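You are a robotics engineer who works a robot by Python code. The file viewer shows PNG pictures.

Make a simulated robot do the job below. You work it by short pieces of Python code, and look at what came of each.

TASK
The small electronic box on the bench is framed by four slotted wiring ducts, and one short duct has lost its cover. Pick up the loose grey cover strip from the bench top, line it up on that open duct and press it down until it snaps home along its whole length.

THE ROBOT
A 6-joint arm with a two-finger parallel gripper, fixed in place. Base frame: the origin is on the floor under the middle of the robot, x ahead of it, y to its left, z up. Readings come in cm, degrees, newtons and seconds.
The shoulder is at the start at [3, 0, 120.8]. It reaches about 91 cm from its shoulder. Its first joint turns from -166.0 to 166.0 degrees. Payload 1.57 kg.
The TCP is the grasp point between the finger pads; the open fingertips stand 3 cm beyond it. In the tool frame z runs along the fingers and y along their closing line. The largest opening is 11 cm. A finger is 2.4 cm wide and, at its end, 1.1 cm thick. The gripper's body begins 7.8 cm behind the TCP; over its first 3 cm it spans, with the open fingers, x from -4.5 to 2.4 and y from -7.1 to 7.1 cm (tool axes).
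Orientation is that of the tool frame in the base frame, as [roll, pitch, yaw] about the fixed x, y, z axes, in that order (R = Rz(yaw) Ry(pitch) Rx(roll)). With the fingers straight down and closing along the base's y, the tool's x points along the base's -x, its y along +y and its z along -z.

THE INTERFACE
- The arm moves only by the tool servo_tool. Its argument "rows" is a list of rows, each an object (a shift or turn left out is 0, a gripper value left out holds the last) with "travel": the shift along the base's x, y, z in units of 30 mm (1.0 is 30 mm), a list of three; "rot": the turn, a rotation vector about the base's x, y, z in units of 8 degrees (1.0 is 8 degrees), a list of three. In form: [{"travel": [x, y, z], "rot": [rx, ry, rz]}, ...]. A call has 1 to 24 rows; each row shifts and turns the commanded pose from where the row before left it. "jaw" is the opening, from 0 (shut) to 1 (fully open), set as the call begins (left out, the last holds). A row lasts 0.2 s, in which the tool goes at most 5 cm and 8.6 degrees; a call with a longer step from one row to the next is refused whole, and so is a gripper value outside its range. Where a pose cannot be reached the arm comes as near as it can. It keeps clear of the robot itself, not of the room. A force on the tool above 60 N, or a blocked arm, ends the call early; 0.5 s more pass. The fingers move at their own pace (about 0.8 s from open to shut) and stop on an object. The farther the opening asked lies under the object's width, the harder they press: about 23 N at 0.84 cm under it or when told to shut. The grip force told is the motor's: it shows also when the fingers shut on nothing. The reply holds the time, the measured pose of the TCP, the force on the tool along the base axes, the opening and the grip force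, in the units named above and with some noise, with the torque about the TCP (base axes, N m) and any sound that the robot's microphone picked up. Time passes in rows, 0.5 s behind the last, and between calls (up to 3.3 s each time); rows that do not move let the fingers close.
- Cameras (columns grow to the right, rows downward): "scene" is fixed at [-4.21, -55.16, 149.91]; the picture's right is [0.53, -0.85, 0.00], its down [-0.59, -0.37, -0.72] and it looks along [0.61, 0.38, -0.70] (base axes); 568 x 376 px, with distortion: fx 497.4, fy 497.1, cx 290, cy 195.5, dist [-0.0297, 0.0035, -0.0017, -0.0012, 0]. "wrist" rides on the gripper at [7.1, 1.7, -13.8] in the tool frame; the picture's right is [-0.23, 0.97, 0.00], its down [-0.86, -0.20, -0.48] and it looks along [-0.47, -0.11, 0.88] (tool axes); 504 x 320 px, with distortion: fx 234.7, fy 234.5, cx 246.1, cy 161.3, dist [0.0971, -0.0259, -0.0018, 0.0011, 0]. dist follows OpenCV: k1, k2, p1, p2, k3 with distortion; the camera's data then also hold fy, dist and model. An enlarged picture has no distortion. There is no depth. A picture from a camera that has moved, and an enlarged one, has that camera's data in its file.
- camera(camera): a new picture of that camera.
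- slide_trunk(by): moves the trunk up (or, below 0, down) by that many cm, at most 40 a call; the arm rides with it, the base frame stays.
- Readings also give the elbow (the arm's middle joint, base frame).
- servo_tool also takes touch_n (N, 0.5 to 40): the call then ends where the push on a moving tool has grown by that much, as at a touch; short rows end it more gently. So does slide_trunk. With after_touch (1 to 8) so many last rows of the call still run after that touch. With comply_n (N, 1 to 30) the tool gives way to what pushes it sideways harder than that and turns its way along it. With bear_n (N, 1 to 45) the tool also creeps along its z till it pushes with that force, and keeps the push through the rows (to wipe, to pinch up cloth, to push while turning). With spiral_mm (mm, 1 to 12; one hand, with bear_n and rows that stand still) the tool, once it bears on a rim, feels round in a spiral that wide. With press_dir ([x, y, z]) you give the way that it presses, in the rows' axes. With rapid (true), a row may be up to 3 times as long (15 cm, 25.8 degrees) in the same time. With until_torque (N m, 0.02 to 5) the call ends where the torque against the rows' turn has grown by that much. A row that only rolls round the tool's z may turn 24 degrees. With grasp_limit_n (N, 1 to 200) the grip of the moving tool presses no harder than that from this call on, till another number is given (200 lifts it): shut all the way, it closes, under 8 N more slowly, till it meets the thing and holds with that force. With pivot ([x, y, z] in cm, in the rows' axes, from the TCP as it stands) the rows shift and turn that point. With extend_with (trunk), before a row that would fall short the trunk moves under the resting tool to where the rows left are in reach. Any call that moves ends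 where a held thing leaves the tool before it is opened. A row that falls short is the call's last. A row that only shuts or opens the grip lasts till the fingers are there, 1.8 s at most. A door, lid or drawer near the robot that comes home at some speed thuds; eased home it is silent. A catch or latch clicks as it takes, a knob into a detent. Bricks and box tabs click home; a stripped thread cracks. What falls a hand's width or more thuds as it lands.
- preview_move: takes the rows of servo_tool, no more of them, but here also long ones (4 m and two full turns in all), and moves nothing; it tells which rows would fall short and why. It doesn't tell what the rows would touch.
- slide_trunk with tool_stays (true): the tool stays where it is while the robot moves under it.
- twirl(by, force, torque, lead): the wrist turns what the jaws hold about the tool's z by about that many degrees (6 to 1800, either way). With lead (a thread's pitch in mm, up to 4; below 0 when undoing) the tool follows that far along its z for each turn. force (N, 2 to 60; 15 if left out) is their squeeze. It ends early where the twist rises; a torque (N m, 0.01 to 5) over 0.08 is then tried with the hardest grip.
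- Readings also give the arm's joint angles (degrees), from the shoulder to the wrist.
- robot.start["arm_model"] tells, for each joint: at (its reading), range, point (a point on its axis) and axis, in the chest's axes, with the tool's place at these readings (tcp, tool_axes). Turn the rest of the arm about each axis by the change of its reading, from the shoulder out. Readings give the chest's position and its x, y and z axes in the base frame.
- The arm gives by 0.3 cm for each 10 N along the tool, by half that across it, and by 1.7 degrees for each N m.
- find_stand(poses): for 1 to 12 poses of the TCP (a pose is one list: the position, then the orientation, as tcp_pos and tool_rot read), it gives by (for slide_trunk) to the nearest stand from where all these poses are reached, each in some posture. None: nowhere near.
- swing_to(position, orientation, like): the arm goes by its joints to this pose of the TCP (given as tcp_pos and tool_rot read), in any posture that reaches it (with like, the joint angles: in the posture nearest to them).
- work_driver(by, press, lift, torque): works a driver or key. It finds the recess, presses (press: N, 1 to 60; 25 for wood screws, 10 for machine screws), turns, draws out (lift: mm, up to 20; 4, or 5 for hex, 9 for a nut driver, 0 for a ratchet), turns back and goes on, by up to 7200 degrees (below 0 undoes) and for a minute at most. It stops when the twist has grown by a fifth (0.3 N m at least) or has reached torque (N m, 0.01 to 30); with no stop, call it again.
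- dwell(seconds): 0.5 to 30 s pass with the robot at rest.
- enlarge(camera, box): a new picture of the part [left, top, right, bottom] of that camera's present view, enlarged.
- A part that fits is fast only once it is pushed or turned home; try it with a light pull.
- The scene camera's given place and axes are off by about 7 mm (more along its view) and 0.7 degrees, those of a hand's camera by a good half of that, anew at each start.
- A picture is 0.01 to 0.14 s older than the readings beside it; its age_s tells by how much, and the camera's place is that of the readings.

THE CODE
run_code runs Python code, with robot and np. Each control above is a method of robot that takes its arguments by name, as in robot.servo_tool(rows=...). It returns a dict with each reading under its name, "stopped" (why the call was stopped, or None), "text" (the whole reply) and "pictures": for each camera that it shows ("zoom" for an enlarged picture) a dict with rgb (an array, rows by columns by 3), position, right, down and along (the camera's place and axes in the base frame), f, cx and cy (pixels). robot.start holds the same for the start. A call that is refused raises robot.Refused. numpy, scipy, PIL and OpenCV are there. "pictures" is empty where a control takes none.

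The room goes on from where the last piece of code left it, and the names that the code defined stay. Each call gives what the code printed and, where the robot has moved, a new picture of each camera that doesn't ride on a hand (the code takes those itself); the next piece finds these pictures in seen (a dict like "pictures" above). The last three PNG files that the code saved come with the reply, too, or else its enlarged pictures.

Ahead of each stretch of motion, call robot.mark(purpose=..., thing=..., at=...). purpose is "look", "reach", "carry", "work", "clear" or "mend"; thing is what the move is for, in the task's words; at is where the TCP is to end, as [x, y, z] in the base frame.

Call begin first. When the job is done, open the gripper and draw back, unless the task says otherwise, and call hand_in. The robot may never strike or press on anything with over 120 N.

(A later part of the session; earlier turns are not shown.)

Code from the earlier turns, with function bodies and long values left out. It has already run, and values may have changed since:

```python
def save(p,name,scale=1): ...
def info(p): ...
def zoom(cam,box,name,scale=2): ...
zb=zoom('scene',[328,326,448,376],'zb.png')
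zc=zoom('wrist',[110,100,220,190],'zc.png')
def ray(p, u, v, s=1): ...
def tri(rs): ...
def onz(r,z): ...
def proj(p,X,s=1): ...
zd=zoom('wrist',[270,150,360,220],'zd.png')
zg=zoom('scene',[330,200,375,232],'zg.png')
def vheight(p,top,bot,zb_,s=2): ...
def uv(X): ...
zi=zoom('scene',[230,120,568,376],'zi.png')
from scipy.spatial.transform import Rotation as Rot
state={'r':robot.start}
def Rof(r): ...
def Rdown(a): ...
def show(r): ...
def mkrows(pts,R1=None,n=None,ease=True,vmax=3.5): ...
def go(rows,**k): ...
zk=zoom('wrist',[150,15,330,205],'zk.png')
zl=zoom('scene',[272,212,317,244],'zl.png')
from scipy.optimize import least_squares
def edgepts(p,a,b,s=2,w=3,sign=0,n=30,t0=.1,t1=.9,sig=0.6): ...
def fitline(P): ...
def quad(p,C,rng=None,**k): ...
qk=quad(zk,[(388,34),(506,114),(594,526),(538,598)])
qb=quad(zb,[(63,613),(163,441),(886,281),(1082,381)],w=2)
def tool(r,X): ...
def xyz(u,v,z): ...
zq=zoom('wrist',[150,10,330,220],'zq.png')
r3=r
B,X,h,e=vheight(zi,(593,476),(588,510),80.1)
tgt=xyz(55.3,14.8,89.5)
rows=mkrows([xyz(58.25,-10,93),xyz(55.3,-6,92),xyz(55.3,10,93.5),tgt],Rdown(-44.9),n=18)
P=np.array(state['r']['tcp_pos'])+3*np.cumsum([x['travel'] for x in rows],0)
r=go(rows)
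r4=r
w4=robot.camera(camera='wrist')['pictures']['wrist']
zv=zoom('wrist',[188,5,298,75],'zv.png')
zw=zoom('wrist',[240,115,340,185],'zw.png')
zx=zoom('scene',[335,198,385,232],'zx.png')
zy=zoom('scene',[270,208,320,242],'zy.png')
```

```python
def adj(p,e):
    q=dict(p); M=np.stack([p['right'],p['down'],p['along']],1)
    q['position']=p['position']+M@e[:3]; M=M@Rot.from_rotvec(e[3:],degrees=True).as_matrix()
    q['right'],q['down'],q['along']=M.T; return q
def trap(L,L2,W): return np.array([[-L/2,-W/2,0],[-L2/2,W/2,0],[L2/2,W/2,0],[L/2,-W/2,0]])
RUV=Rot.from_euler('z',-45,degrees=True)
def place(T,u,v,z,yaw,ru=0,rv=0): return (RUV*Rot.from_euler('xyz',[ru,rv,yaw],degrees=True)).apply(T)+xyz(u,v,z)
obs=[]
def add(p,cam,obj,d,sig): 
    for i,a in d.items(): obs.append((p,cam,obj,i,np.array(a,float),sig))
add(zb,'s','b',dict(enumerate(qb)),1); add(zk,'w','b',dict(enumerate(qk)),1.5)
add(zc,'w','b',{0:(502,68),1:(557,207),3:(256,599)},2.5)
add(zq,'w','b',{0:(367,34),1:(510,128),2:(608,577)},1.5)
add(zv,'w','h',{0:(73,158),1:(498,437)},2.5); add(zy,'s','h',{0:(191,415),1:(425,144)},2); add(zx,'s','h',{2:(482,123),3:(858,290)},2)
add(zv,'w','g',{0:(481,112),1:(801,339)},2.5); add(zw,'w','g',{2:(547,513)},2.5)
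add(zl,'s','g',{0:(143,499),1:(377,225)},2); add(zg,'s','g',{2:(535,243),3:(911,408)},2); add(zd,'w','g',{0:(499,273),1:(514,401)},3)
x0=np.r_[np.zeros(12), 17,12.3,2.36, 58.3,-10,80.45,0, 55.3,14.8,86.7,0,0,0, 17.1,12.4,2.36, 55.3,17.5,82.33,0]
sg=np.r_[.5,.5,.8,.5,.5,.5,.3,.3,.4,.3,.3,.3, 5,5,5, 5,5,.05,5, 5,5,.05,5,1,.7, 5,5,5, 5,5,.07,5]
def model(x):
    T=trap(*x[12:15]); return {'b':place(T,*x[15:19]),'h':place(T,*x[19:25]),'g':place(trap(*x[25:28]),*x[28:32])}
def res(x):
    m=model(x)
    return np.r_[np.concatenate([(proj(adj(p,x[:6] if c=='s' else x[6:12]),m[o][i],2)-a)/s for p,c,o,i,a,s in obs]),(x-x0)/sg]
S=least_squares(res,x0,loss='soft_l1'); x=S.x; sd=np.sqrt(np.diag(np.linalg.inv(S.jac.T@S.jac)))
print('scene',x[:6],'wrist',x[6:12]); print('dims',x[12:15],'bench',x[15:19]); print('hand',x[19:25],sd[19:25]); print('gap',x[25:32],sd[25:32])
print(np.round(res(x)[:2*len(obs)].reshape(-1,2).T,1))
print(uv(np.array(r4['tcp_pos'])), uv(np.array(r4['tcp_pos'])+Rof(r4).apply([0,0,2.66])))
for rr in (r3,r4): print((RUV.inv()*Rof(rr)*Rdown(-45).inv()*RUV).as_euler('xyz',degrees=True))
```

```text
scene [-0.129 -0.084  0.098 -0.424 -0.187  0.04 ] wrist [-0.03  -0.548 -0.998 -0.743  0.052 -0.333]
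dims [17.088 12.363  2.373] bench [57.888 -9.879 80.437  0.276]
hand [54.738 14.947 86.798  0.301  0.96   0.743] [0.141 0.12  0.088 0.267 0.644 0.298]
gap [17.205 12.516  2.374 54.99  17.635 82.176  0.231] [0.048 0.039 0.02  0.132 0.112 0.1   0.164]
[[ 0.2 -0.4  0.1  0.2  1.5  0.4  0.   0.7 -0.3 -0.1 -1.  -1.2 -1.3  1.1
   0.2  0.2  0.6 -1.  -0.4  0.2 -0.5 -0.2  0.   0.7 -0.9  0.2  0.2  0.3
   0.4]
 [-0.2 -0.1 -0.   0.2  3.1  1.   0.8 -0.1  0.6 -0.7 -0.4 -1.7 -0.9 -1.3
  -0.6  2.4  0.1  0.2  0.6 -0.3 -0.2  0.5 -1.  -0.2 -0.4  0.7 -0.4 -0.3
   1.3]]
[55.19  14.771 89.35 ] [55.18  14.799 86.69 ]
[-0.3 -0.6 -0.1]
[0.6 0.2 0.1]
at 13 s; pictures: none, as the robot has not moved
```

```python
def target_from(r,h,g,dz):
    Rh=RUV*Rot.from_euler('xyz',[h[4],h[5],h[3]],degrees=True); Rg=RUV*Rot.from_euler('z',g[3],degrees=True)
    D=Rg*Rh.inv()
    return xyz(g[0],g[1],g[2]+dz)+D.apply(np.array(r['tcp_pos'])-xyz(*h[:3])), D*Rof(r)
h=x[19:25].copy(); h[4]=0.7; h[5]=0.7
tgt,Rt=target_from(r4,h,x[28:32],0.85); print(uv(tgt),Rt.as_euler('xyz',degrees=True))
robot.mark(purpose='carry',thing='grey cover strip onto the open duct',at=list(map(float,tgt)))
r=go(mkrows([tgt+[0,0,2.6],tgt],Rt,n=7)); r5=r; print(uv(np.array(r['tcp_pos'])))
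a5=zoom('wrist',[170,5,280,75],'a5.png')
b5=zoom('scene',[270,208,320,242],'b5.png')
c5=zoom('scene',[328,198,378,232],'c5.png')
```

```text
[55.409 17.489 85.586] [-179.902    0.502  135.036]
{'t': 14.2, 'tcp_pos': [51.7, -26.97, 85.58], 'tool_rot': [-179.7, 0.6, 135.0], 'wrist_force': [0.3, -0.6, 0.1], 'torque': [0.0, -0.02, 0.04], 'grip_width': 2.29, 'gripper_force': 22.8, 'stopped': None}
[55.628 17.487 85.58 ]
a5.png {'position': array([ 47.71, -20.54,  99.44]), 'right': array([ 0.848,  0.529, -0.005]), 'down': array([ 0.464, -0.74 ,  0.487]), 'along': array([ 0.255, -0.416, -0.873]), 'f': 1096.3, 'cx': 348.2, 'cy': 708.3, 'age_s': 0.033} (319, 504, 3)
b5.png {'position': array([ -4.21, -55.16, 149.91]), 'right': array([ 0.532, -0.846,  0.   ]), 'down': array([-0.589, -0.371, -0.718]), 'along': array([ 0.608,  0.382, -0.696]), 'f': 5492.8, 'cx': 228.2, 'cy': -138.3, 'age_s': 0.045} (377, 568, 3)
c5.png {'position': array([ -4.21, -55.16, 149.91]), 'right': array([ 0.532, -0.846,  0.   ]), 'down': array([-0.589, -0.371, -0.718]), 'along': array([ 0.608,  0.382, -0.696]), 'f': 5492.8, 'cx': -413.1, 'cy': -27.9, 'age_s': 0.045} (377, 568, 3)
at 14 s; pictures: scene, a5.png, b5.png, c5.png
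```

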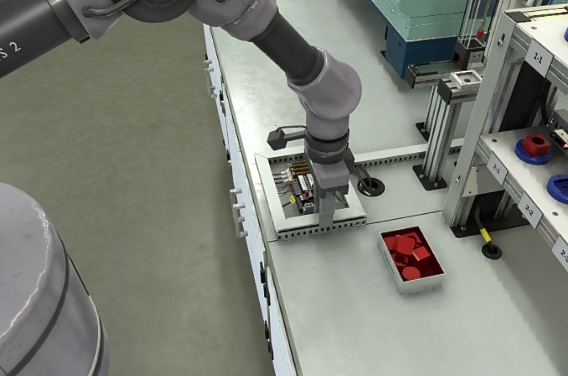

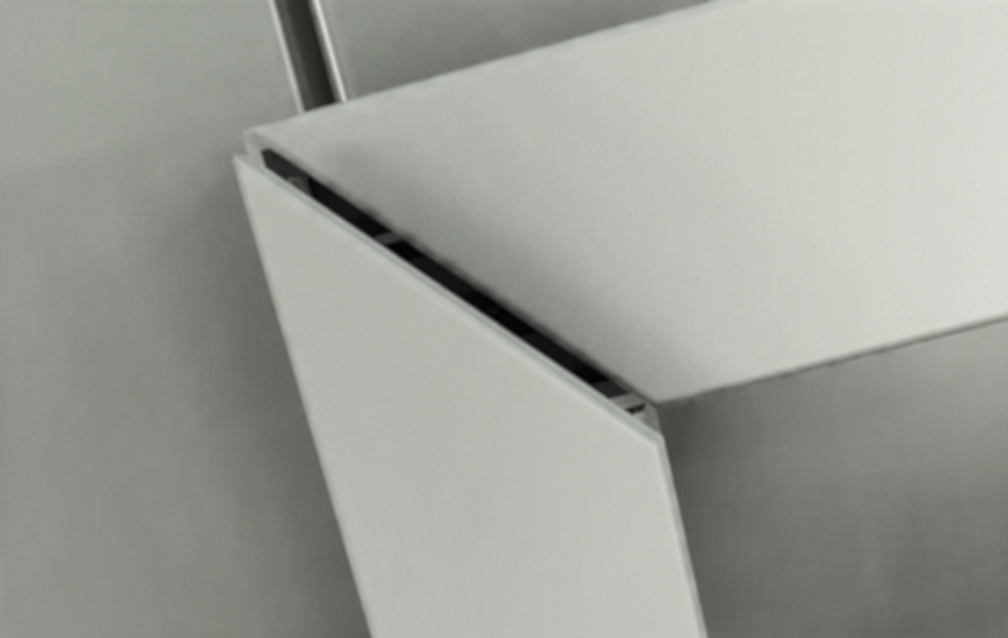

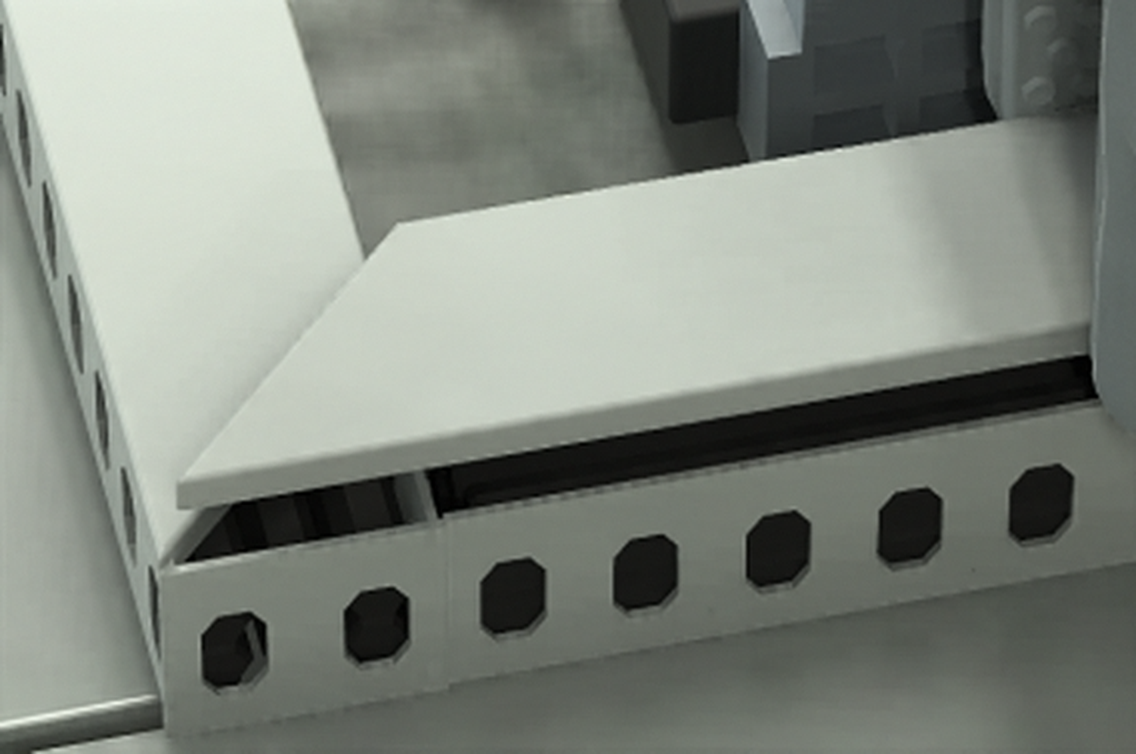

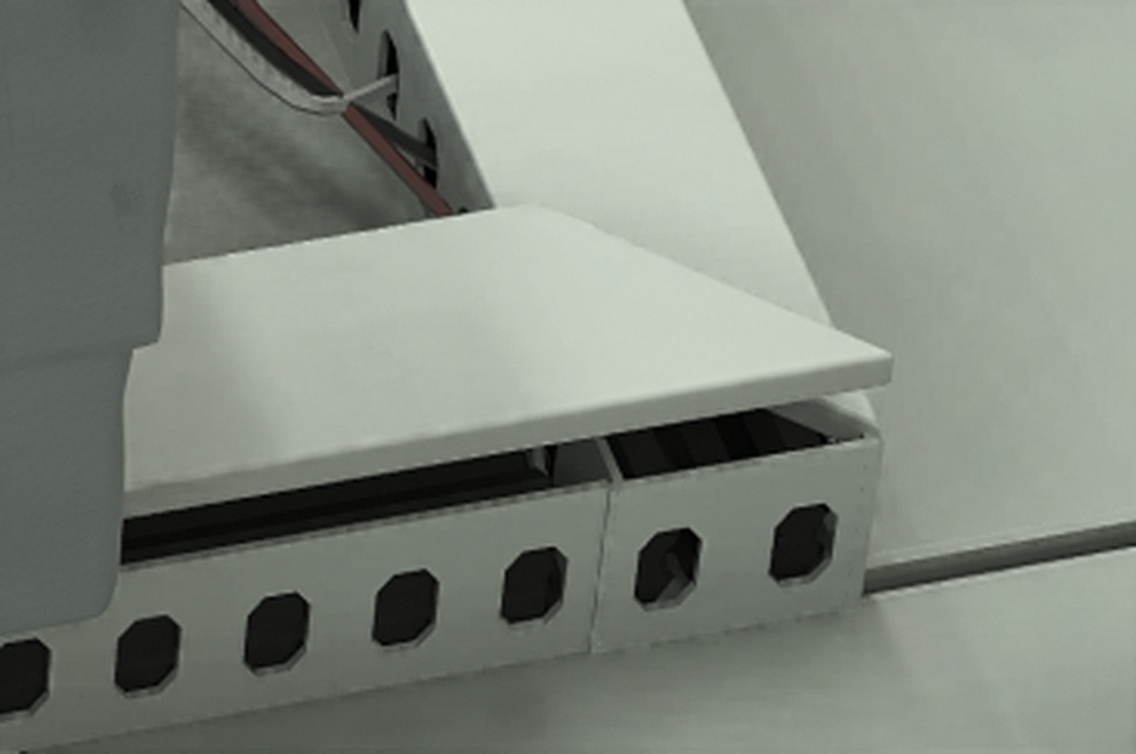

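```python
add(a5,'w','h5',{0:(232,153),1:(661,438)},2); add(b5,'s','h5',{0:(176,483),1:(398,223)},1.5); add(c5,'s','h5',{3:(894,355)},1.5); add(c5,'s','h5',{2:(533,203)},4)
add(a5,'w','g',{0:(248,131),1:(657,404)},2)
x0=np.r_[x0[:32],55.2,17.6,83.0,0.2,0,0]; sg=np.r_[sg[:32],5,5,.1,5,.7,.5]
def model(x):
    T=trap(*x[12:15]); return {'b':place(T,*x[15:19]),'h':place(T,*x[19:25]),'g':place(trap(*x[25:28]),*x[28:32]),'h5':place(T,*x[32:38])}
S=least_squares(res,x0,loss='soft_l1'); x=S.x; Cv=np.linalg.inv(S.jac.T@S.jac)
print('scene',x[:6],'wrist',x[6:12]); print('dims',x[12:15]); print('hand4',x[19:25]);print('hand5',x[32:38]); print('gap',x[25:32])
print('delta',x[28:32]-x[32:36],[round((Cv[28+i,28+i]+Cv[32+i,32+i]-2*Cv[28+i,32+i])**.5,3) for i in range(4)])
print(np.round(res(x)[:2*len(obs)].reshape(-1,2).T,1)[:,-8:])
def ing(X): return (RUV*Rot.from_euler('z',x[31],degrees=True)).inv().apply(X-xyz(*x[28:31]))
zt_=x[30]-0.13
for a in [(546,412),(590,630),(784,352),(825,630)]: print('wall w',ing(onz(ray(adj(zv,x[6:12]),*a,2),zt_)))
for a in [(240,5),(259,100),(454,5),(533,505)]: print('wall w',ing(onz(ray(adj(zw,x[6:12]),*a,2),zt_)))
for a in [(450,454),(1130,337),(390,250),(1130,123)]: print('wall s',ing(onz(ray(adj(zl,x[:6]),*a,2),zt_)))
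for a in [(5,577),(618,467),(5,363),(532,271)]: print('wall s',ing(onz(ray(adj(zg,x[:6]),*a,2),zt_)))
d5=zoom('wrist',[150,10,330,220],'d5.png')
```

```text
scene [-0.341 -0.038  0.422 -0.377 -0.011 -0.043] wrist [ 0.183 -0.712 -0.865 -1.142 -0.189 -0.251]
dims [17.054 12.326  2.362]
hand4 [54.806 15.065 86.73   0.05   1.064  0.362]
hand5 [55.163 17.697 83.053  0.542  0.379  0.202]
gap [17.151 12.47   2.365 55.067 17.673 82.203  0.355]
delta [-0.097 -0.025 -0.849 -0.187] [np.float64(0.018), np.float64(0.033), np.float64(0.038), np.float64(0.235)]
[[-0.3  0.7  1.  -1.2  0.1  0.4  0.3  1.2]
 [-0.7  0.5 -0.2  0.6  0.  -0.3 -2.2 -1.5]]
wall w [-6.183 -1.053 -0.13 ]
wall w [-4.261 -1.074 -0.13 ]
wall w [-6.17   1.119 -0.13 ]
wall w [-3.751  1.083 -0.13 ]
wall w [-0.643 -1.086 -0.13 ]
wall w [ 0.433 -1.099 -0.13 ]
wall w [-0.126  1.089 -0.13 ]
wall w [ 6.168  1.064 -0.13 ]
wall s [-6.195 -1.167 -0.13 ]
wall s [-0.792 -1.19  -0.13 ]
wall s [-6.171  0.999 -0.13 ]
wall s [-0.188  0.994 -0.13 ]
wall s [ 1.14  -1.199 -0.13 ]
wall s [ 6.162 -1.174 -0.13 ]
wall s [ 1.783  0.998 -0.13 ]
wall s [ 6.169  1.01  -0.13 ]
d5.png {'position': array([ 47.71, -20.54,  99.44]), 'right': array([ 0.848,  0.529, -0.005]), 'down': array([ 0.464, -0.74 ,  0.487]), 'along': array([ 0.255, -0.416, -0.873]), 'f': 366.0, 'cx': 261.2, 'cy': 227.7, 'age_s': 0.033} (319, 504, 3)
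at 14 s; pictures: d5.png
```

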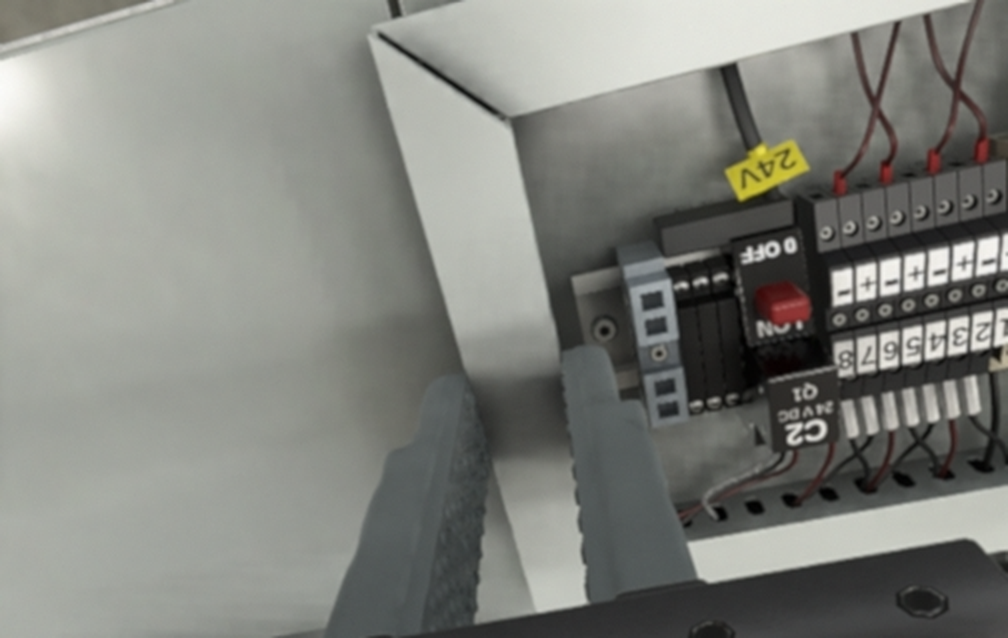

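```python
d=xyz(-0.10,-0.035,0)
rows=[{'travel':list(map(float,(d/2+[0,0,-0.15])/3)),'rot':[0,0,-0.05/8]}]*2+[{'travel':[0,0,-0.07/3]}]*11
robot.mark(purpose='carry',thing='grey cover strip onto the open duct',at=list(map(float,np.array(r5['tcp_pos'])+d+[0,0,-0.8])))
r=go(rows,touch_n=3); r6=r; print(r['text']); print(uv(np.array(r['tcp_pos'])))
a6=zoom('wrist',[170,5,280,75],'a6.png')
b6=zoom('scene',[270,208,320,242],'b6.png')
c6=zoom('scene',[328,198,378,232],'c6.png')
```

```text
{'t': 17.1, 'tcp_pos': [51.6, -26.87, 84.77], 'tool_rot': [-179.7, 0.6, 135.0], 'wrist_force': [-2.5, -0.6, -0.8], 'torque': [-0.02, -0.06, 0.01], 'grip_width': 2.29, 'gripper_force': 23.1, 'stopped': "stopped in row 12: the force on the tool changed by as much as was asked; the commanded pose now lies on the row's line, as far along as the tool got"}
t: 17.1
tcp_pos: [51.6, -26.87, 84.77]
tool_rot: [-179.7, 0.6, 135.0]
wrist_force: [-2.5, -0.6, -0.8]
torque: [-0.02, -0.06, 0.01]
grip_width: 2.29
gripper_force: 23.1
joint angles: [28.8, 65.6, 0.0, 75.9, -12.3, 44.2, 5.3]
elbow: [31.62, -15.64, 131.62]
joints allow a turn about the tool's z of: [160.0, -170.0]
trunk travel left (down, up): [-20.1, 38.9]
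chest position: [0.1, 0.03, 120.83]
chest axes: [[1.0, 0.0, 0.0001], [0.0, 1.0, 0.0001], [-0.0001, -0.0001, 1.0]]
heard: snap
stopped in row 12: the force on the tool changed by as much as was asked; the commanded pose now lies on the row's line, as far along as the tool got
[55.487 17.487 84.77 ]
a6.png {'position': array([ 47.79, -20.53,  98.6 ]), 'right': array([ 0.849,  0.529, -0.002]), 'down': array([ 0.463, -0.74 ,  0.488]), 'along': array([ 0.257, -0.415, -0.873]), 'f': 1096.3, 'cx': 348.2, 'cy': 708.3, 'age_s': 0.034} (319, 504, 3)
b6.png {'position': array([ -4.21, -55.16, 149.91]), 'right': array([ 0.532, -0.846,  0.   ]), 'down': array([-0.589, -0.371, -0.718]), 'along': array([ 0.608,  0.382, -0.696]), 'f': 5492.8, 'cx': 228.2, 'cy': -138.3, 'age_s': 0.046} (377, 568, 3)
c6.png {'position': array([ -4.21, -55.16, 149.91]), 'right': array([ 0.532, -0.846,  0.   ]), 'down': array([-0.589, -0.371, -0.718]), 'along': array([ 0.608,  0.382, -0.696]), 'f': 5492.8, 'cx': -413.1, 'cy': -27.9, 'age_s': 0.046} (377, 568, 3)
at 17 s; pictures: scene, a6.png, b6.png, c6.png
```

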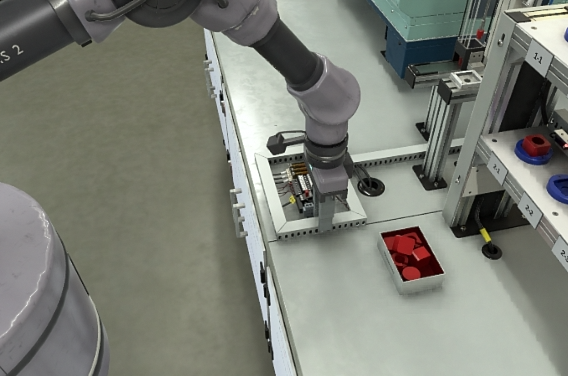

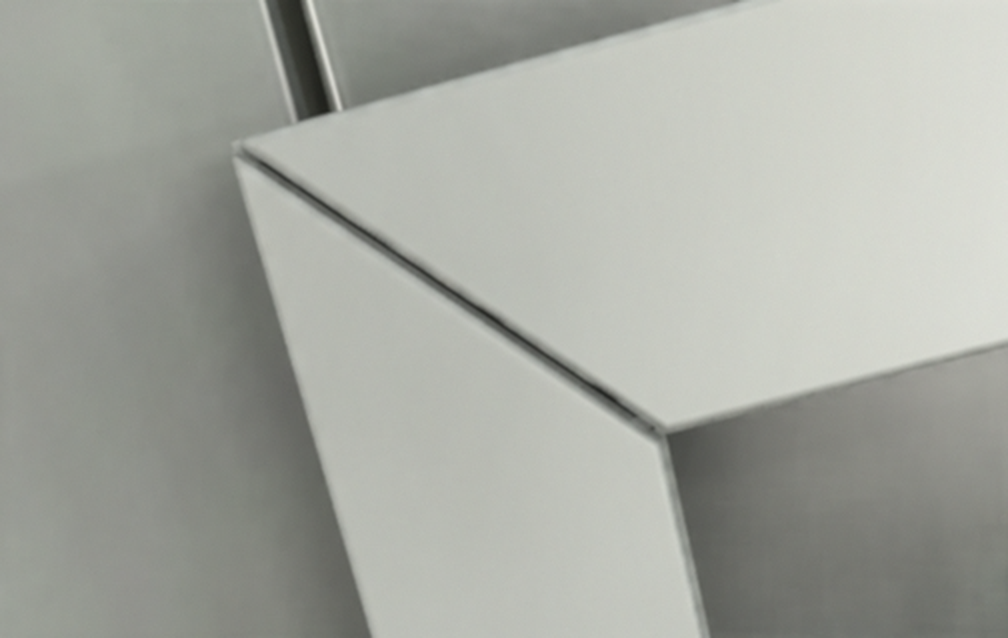

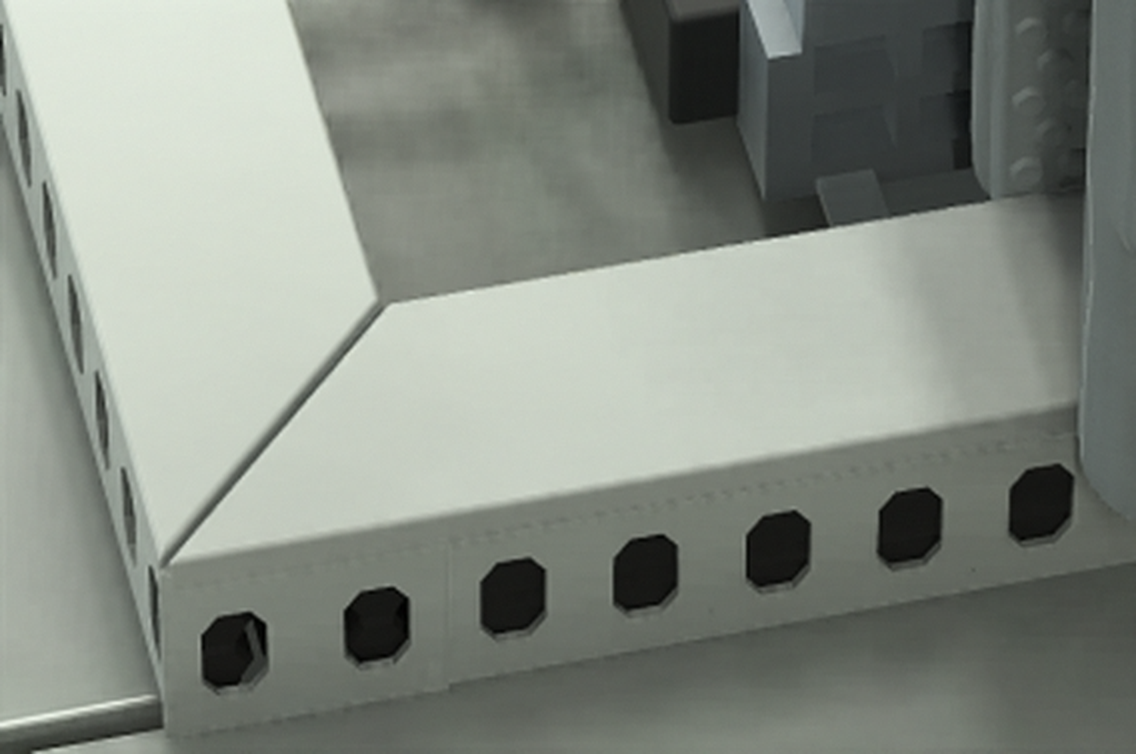

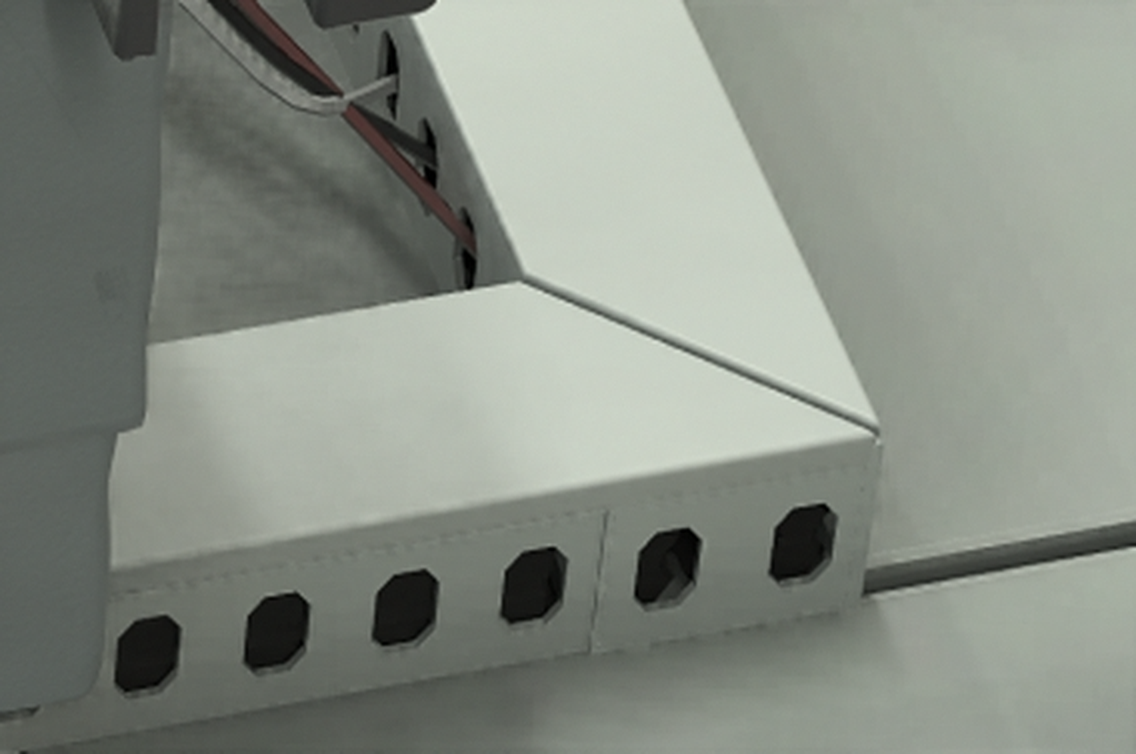

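```python
p6=np.array(r6['tcp_pos'])
robot.mark(purpose='work',thing='press the cover strip home on the duct',at=list(map(float,p6+[0,0,-0.05])))
r=go([{'travel':[0,0,-0.1/3]}]*5+[{}]*3); r7=r; print(r['text'])
b7=zoom('scene',[270,208,320,242],'b7.png')
c7=zoom('scene',[328,198,378,232],'c7.png')
a7=zoom('wrist',[170,5,280,75],'a7.png')
```

```text
{'t': 18.7, 'tcp_pos': [51.59, -26.87, 84.77], 'tool_rot': [-179.7, 0.6, 135.0], 'wrist_force': [-1.6, -0.2, 10.0], 'torque': [0.0, 0.04, -0.01], 'grip_width': 2.29, 'gripper_force': 23.2, 'stopped': None}
t: 18.7
tcp_pos: [51.59, -26.87, 84.77]
tool_rot: [-179.7, 0.6, 135.0]
wrist_force: [-1.6, -0.2, 10.0]
mean force: [-1.82, 0.35, 9.12]
torque: [0.0, 0.04, -0.01]
grip_width: 2.29
gripper_force: 23.2
joint angles: [28.8, 65.8, 0.0, 75.6, -12.3, 44.4, 5.2]
elbow: [31.86, -15.84, 131.55]
joints allow a turn about the tool's z of: [160.0, -170.0]
trunk travel left (down, up): [-20.1, 38.9]
chest position: [-0.09, 0.0, 120.84]
chest axes: [[1.0, 0.0, 0.0007], [0.0, 1.0, -0.0003], [-0.0007, 0.0003, 1.0]]
b7.png {'position': array([ -4.21, -55.16, 149.91]), 'right': array([ 0.532, -0.846,  0.   ]), 'down': array([-0.589, -0.371, -0.718]), 'along': array([ 0.608,  0.382, -0.696]), 'f': 5492.8, 'cx': 228.2, 'cy': -138.3, 'age_s': 0.024} (377, 568, 3)
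c7.png {'position': array([ -4.21, -55.16, 149.91]), 'right': array([ 0.532, -0.846,  0.   ]), 'down': array([-0.589, -0.371, -0.718]), 'along': array([ 0.608,  0.382, -0.696]), 'f': 5492.8, 'cx': -413.1, 'cy': -27.9, 'age_s': 0.024} (377, 568, 3)
a7.png {'position': array([ 47.78, -20.53,  98.59]), 'right': array([ 0.849,  0.529, -0.001]), 'down': array([ 0.463, -0.74 ,  0.488]), 'along': array([ 0.257, -0.414, -0.873]), 'f': 1096.3, 'cx': 348.2, 'cy': 708.3, 'age_s': 0.045} (319, 504, 3)
at 19 s; pictures: scene, b7.png, c7.png, a7.png
```

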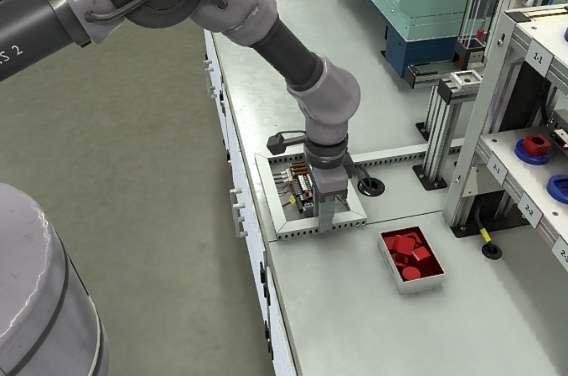

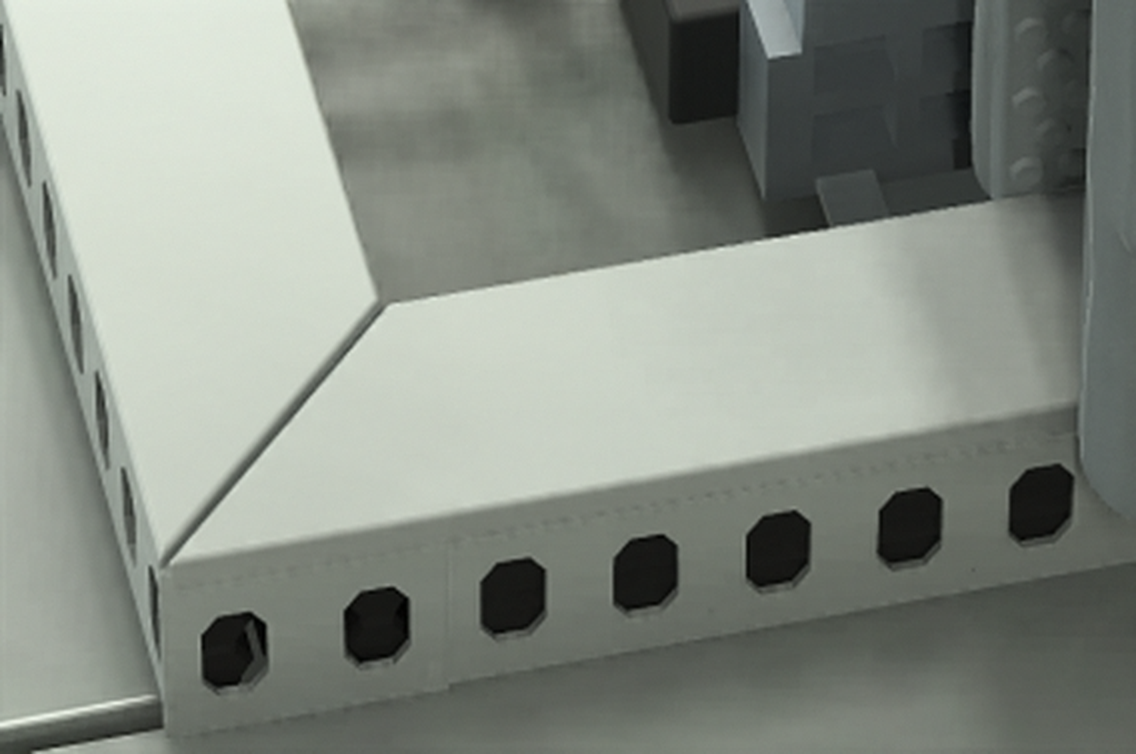

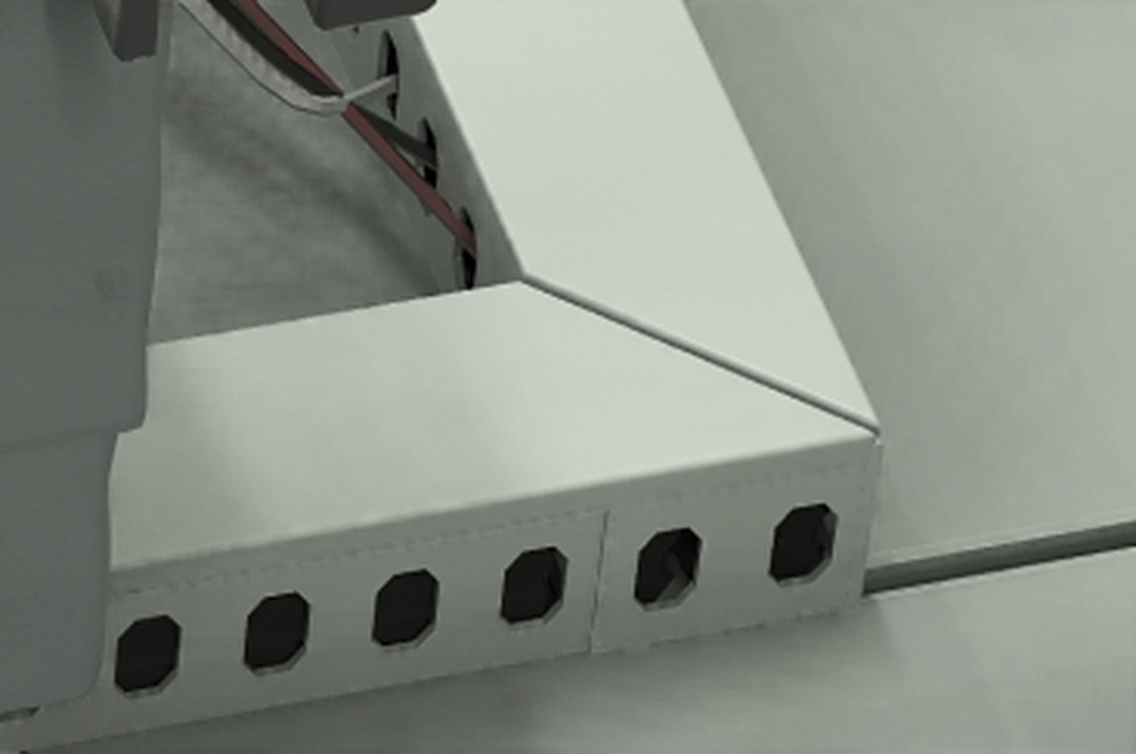

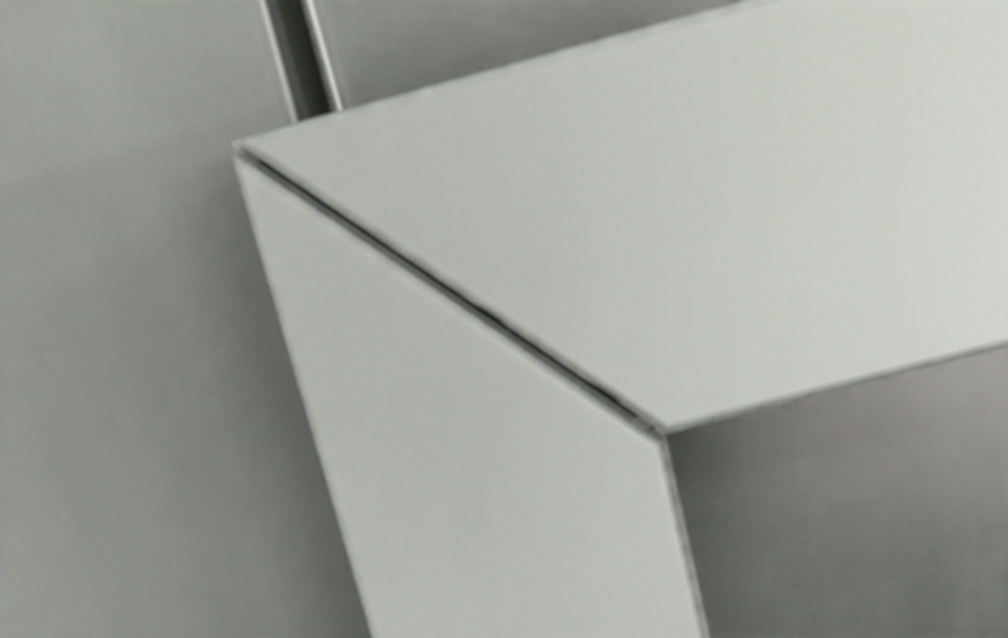

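```python
robot.mark(purpose='work',thing='light pull on the cover strip to check that it holds',at=list(map(float,p6)))
r=go([{'travel':[0,0,-(-0.13)/3]}]*5+[{}]*3); r8=r; print(r['text'])
b8=zoom('scene',[270,208,320,242],'b8.png')
c8=zoom('scene',[328,198,378,232],'c8.png')
```

```text
{'t': 20.4, 'tcp_pos': [51.6, -26.87, 84.77], 'tool_rot': [-179.7, 0.5, 135.1], 'wrist_force': [-3.4, -2.3, -5.3], 'torque': [-0.06, -0.01, 0.01], 'grip_width': 2.29, 'gripper_force': 23.1, 'stopped': None}
t: 20.4
tcp_pos: [51.6, -26.87, 84.77]
tool_rot: [-179.7, 0.5, 135.1]
wrist_force: [-3.4, -2.3, -5.3]
mean force: [-3.32, -1.62, -5.41]
torque: [-0.06, -0.01, 0.01]
grip_width: 2.29
gripper_force: 23.1
joint angles: [28.7, 65.6, 0.0, 75.9, -12.3, 44.2, 5.4]
elbow: [31.75, -15.74, 131.72]
joints allow a turn about the tool's z of: [160.0, -170.0]
trunk travel left (down, up): [-20.1, 38.9]
chest position: [-0.05, -0.02, 120.89]
chest axes: [[1.0, 0.0, -0.0001], [0.0, 1.0, 0.0003], [0.0001, -0.0003, 1.0]]
b8.png {'position': array([ -4.21, -55.16, 149.91]), 'right': array([ 0.532, -0.846,  0.   ]), 'down': array([-0.589, -0.371, -0.718]), 'along': array([ 0.608,  0.382, -0.696]), 'f': 5492.8, 'cx': 228.2, 'cy': -138.3, 'age_s': 0.029} (377, 568, 3)
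c8.png {'position': array([ -4.21, -55.16, 149.91]), 'right': array([ 0.532, -0.846,  0.   ]), 'down': array([-0.589, -0.371, -0.718]), 'along': array([ 0.608,  0.382, -0.696]), 'f': 5492.8, 'cx': -413.1, 'cy': -27.9, 'age_s': 0.029} (377, 568, 3)
at 20 s; pictures: scene, b8.png, c8.png
```

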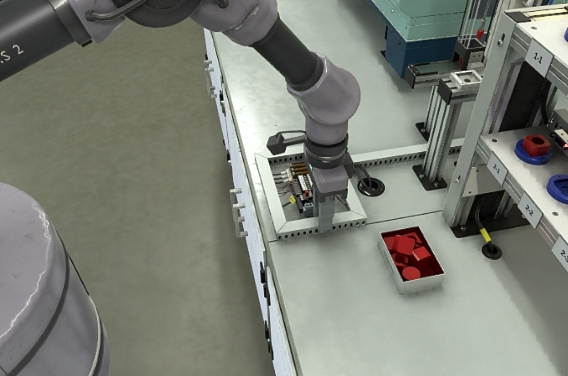

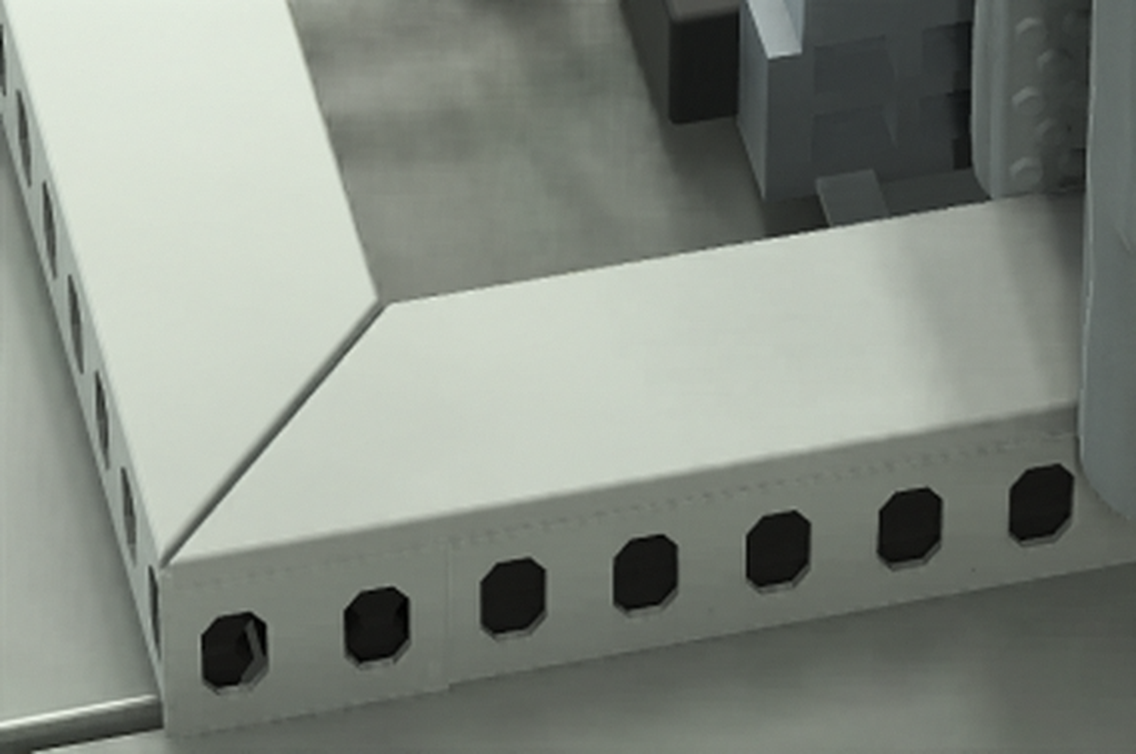

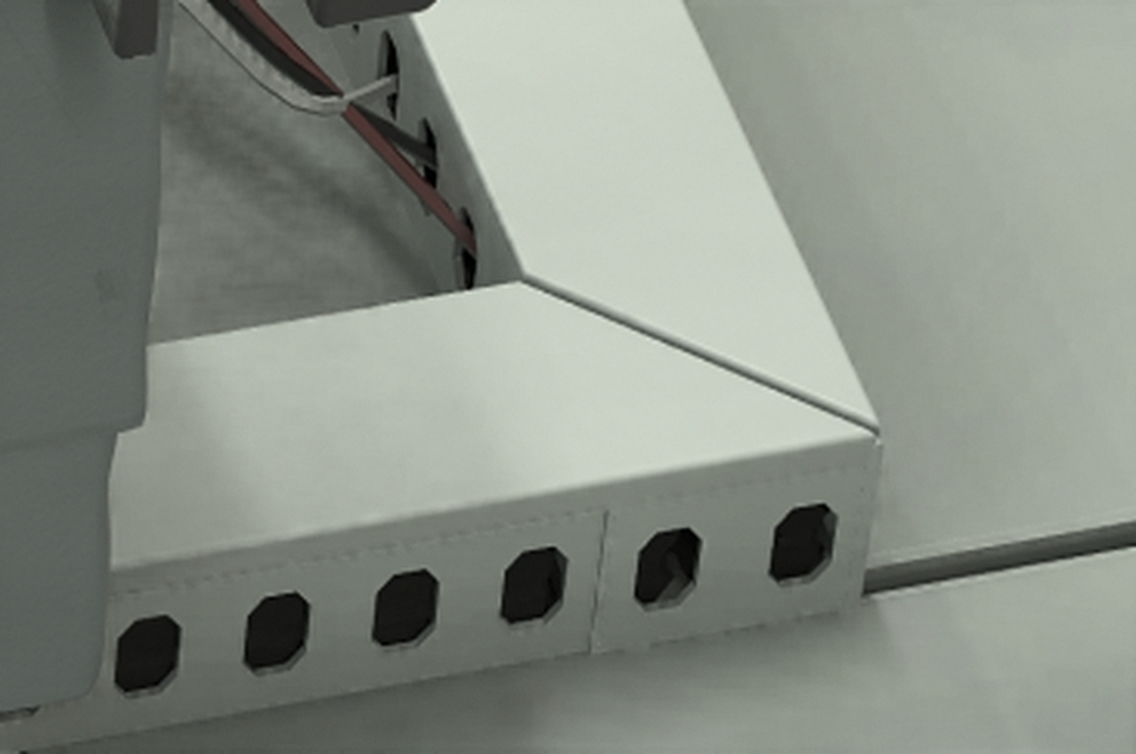

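```python
tgt=xyz(53,10,98)
robot.mark(purpose='clear',thing='grey cover strip on the duct',at=list(map(float,tgt)))
r=go([{'travel':[-0.05/3,-0.02/3,-0.15/3]},{},{}],jaw=0.30)
if r['grip_width']>2.9:
    r=go(mkrows([np.array(r['tcp_pos'])+[0,0,11],tgt],n=9)); print(r['text'])
f1=zoom('scene',[245,135,380,245],'f1.png')
f2=zoom('scene',[270,190,380,250],'f2.png')
f3=zoom('wrist',[200,20,460,200],'f3.png')
```

```text
{'t': 21.1, 'tcp_pos': [51.64, -26.92, 84.91], 'tool_rot': [-179.7, 0.6, 135.1], 'wrist_force': [0.5, -0.1, 0.0], 'torque': [0.02, 0.07, -0.02], 'grip_width': 3.29, 'gripper_force': 0.1, 'stopped': None}
{'t': 23.3, 'tcp_pos': [44.32, -30.34, 97.94], 'tool_rot': [-179.8, 0.6, 135.1], 'wrist_force': [-0.1, 0.0, 0.0], 'torque': [0.03, 0.0, -0.02], 'grip_width': 3.29, 'gripper_force': 0.0, 'stopped': None}
t: 23.3
tcp_pos: [44.32, -30.34, 97.94]
tool_rot: [-179.8, 0.6, 135.1]
wrist_force: [-0.1, 0.0, 0.0]
torque: [0.03, 0.0, -0.02]
grip_width: 3.29
gripper_force: 0.0
joint angles: [36.1, 44.6, 0.0, 91.8, -13.7, 50.2, -4.0]
elbow: [24.48, -15.65, 142.58]
joints allow a turn about the tool's z of: [170.0, -170.0]
trunk travel left (down, up): [-20.1, 38.9]
chest position: [-0.08, 0.01, 120.9]
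chest axes: [[1.0, 0.0, 0.0002], [0.0, 1.0, 0.0], [-0.0002, 0.0, 1.0]]
f1.png {'position': array([ -4.21, -55.16, 149.91]), 'right': array([ 0.532, -0.846,  0.   ]), 'down': array([-0.589, -0.371, -0.718]), 'along': array([ 0.608,  0.382, -0.696]), 'f': 1699.8, 'cx': 206.7, 'cy': 206.8, 'age_s': 0.053} (377, 568, 3)
f2.png {'position': array([ -4.21, -55.16, 149.91]), 'right': array([ 0.532, -0.846,  0.   ]), 'down': array([-0.589, -0.371, -0.718]), 'along': array([ 0.608,  0.382, -0.696]), 'f': 2564.1, 'cx': 103.0, 'cy': 61.6, 'age_s': 0.053} (377, 568, 3)
f3.png {'position': array([ 40.54, -24.  , 111.75]), 'right': array([ 0.848,  0.529, -0.002]), 'down': array([ 0.463, -0.74 ,  0.489]), 'along': array([ 0.257, -0.416, -0.872]), 'f': 427.5, 'cx': 110.1, 'cy': 248.7, 'age_s': 0.041} (319, 504, 3)
at 23 s; pictures: scene, f1.png, f2.png, f3.png
```

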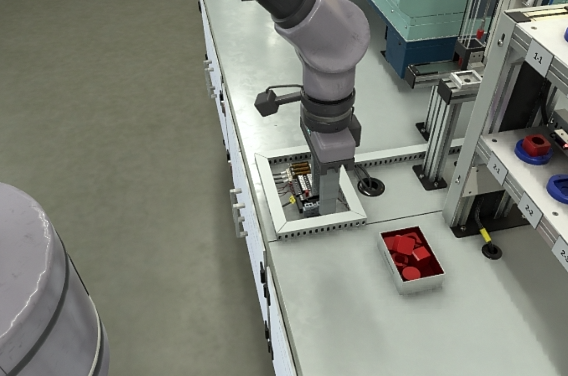

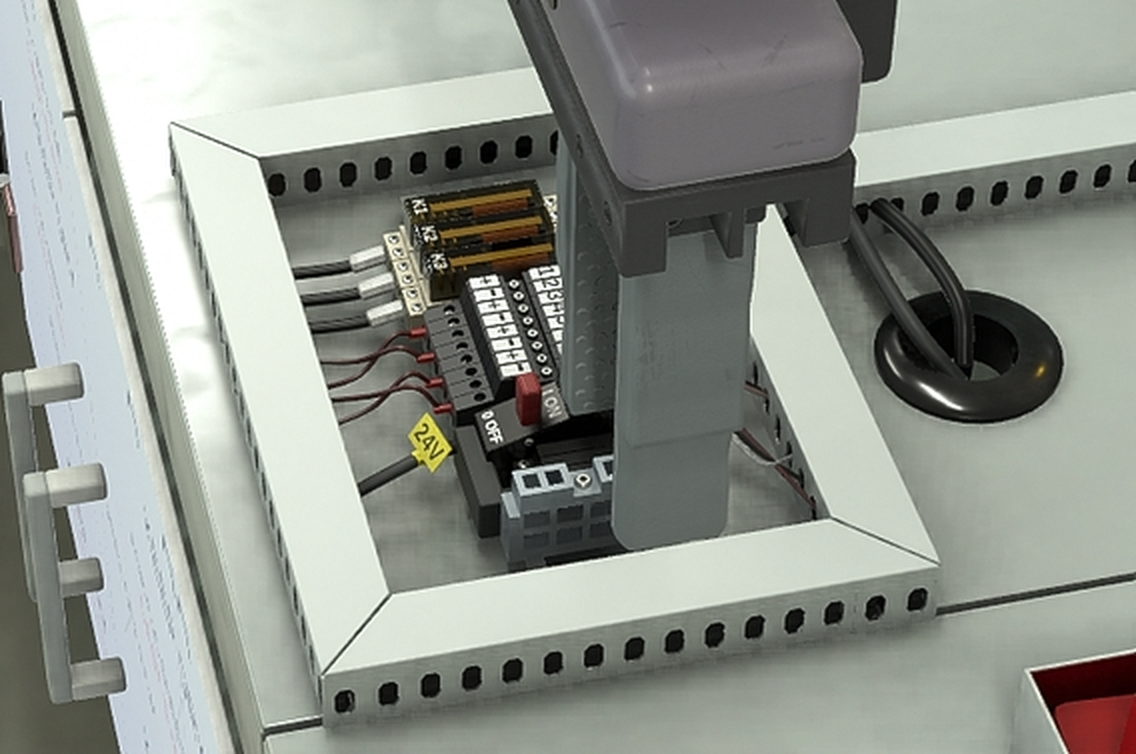

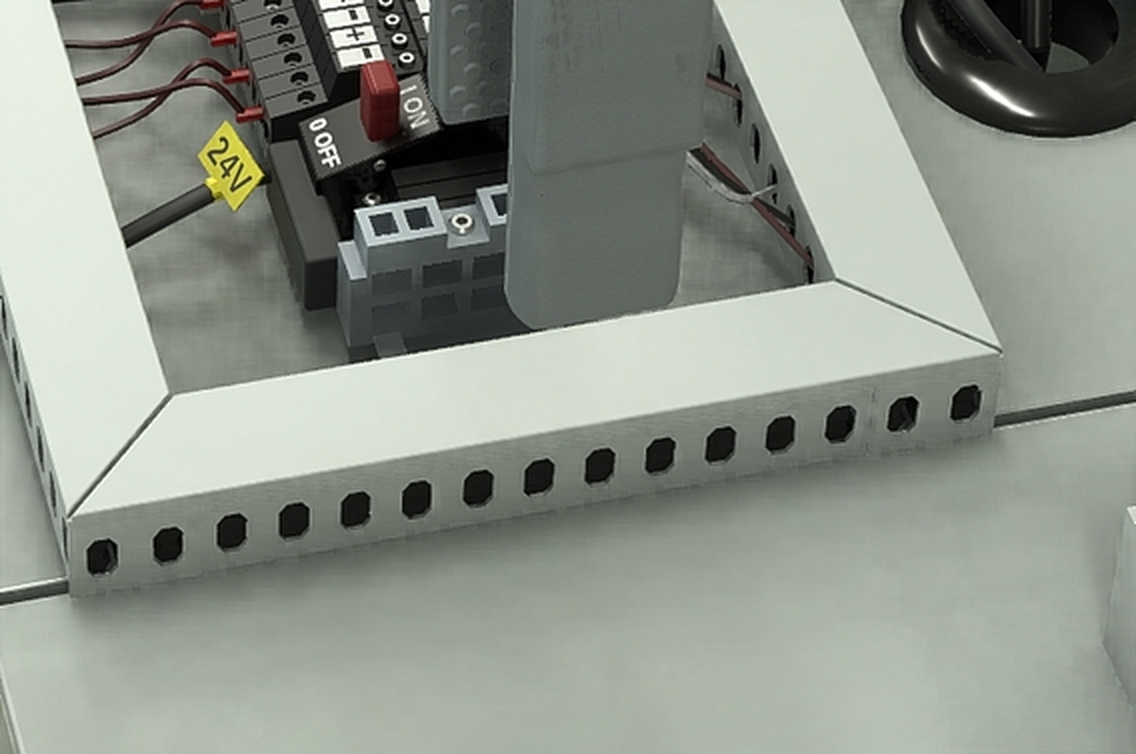

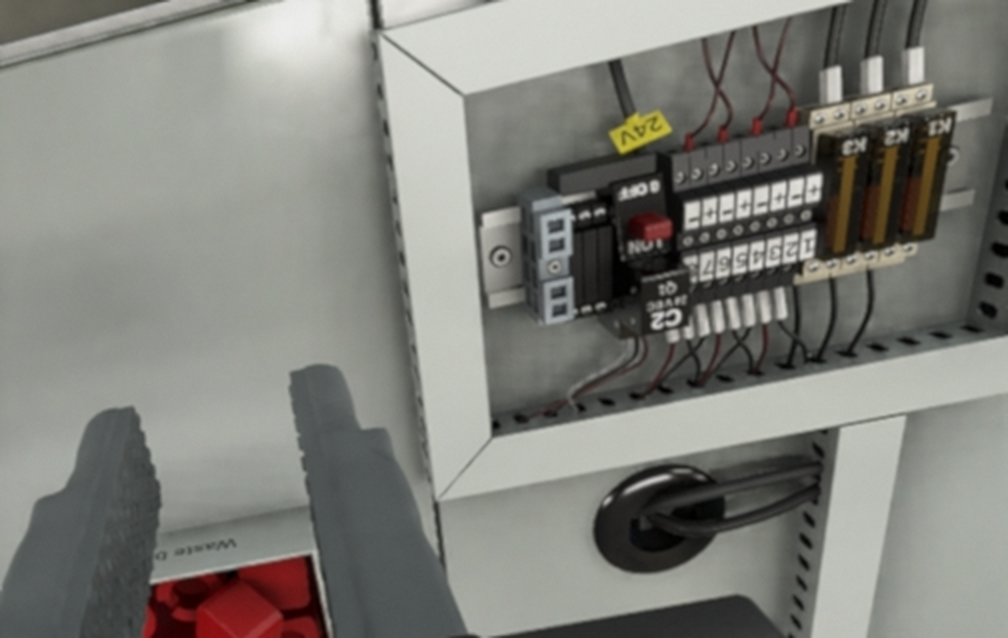

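Request:
hand_in()

```text
Handed in.
```

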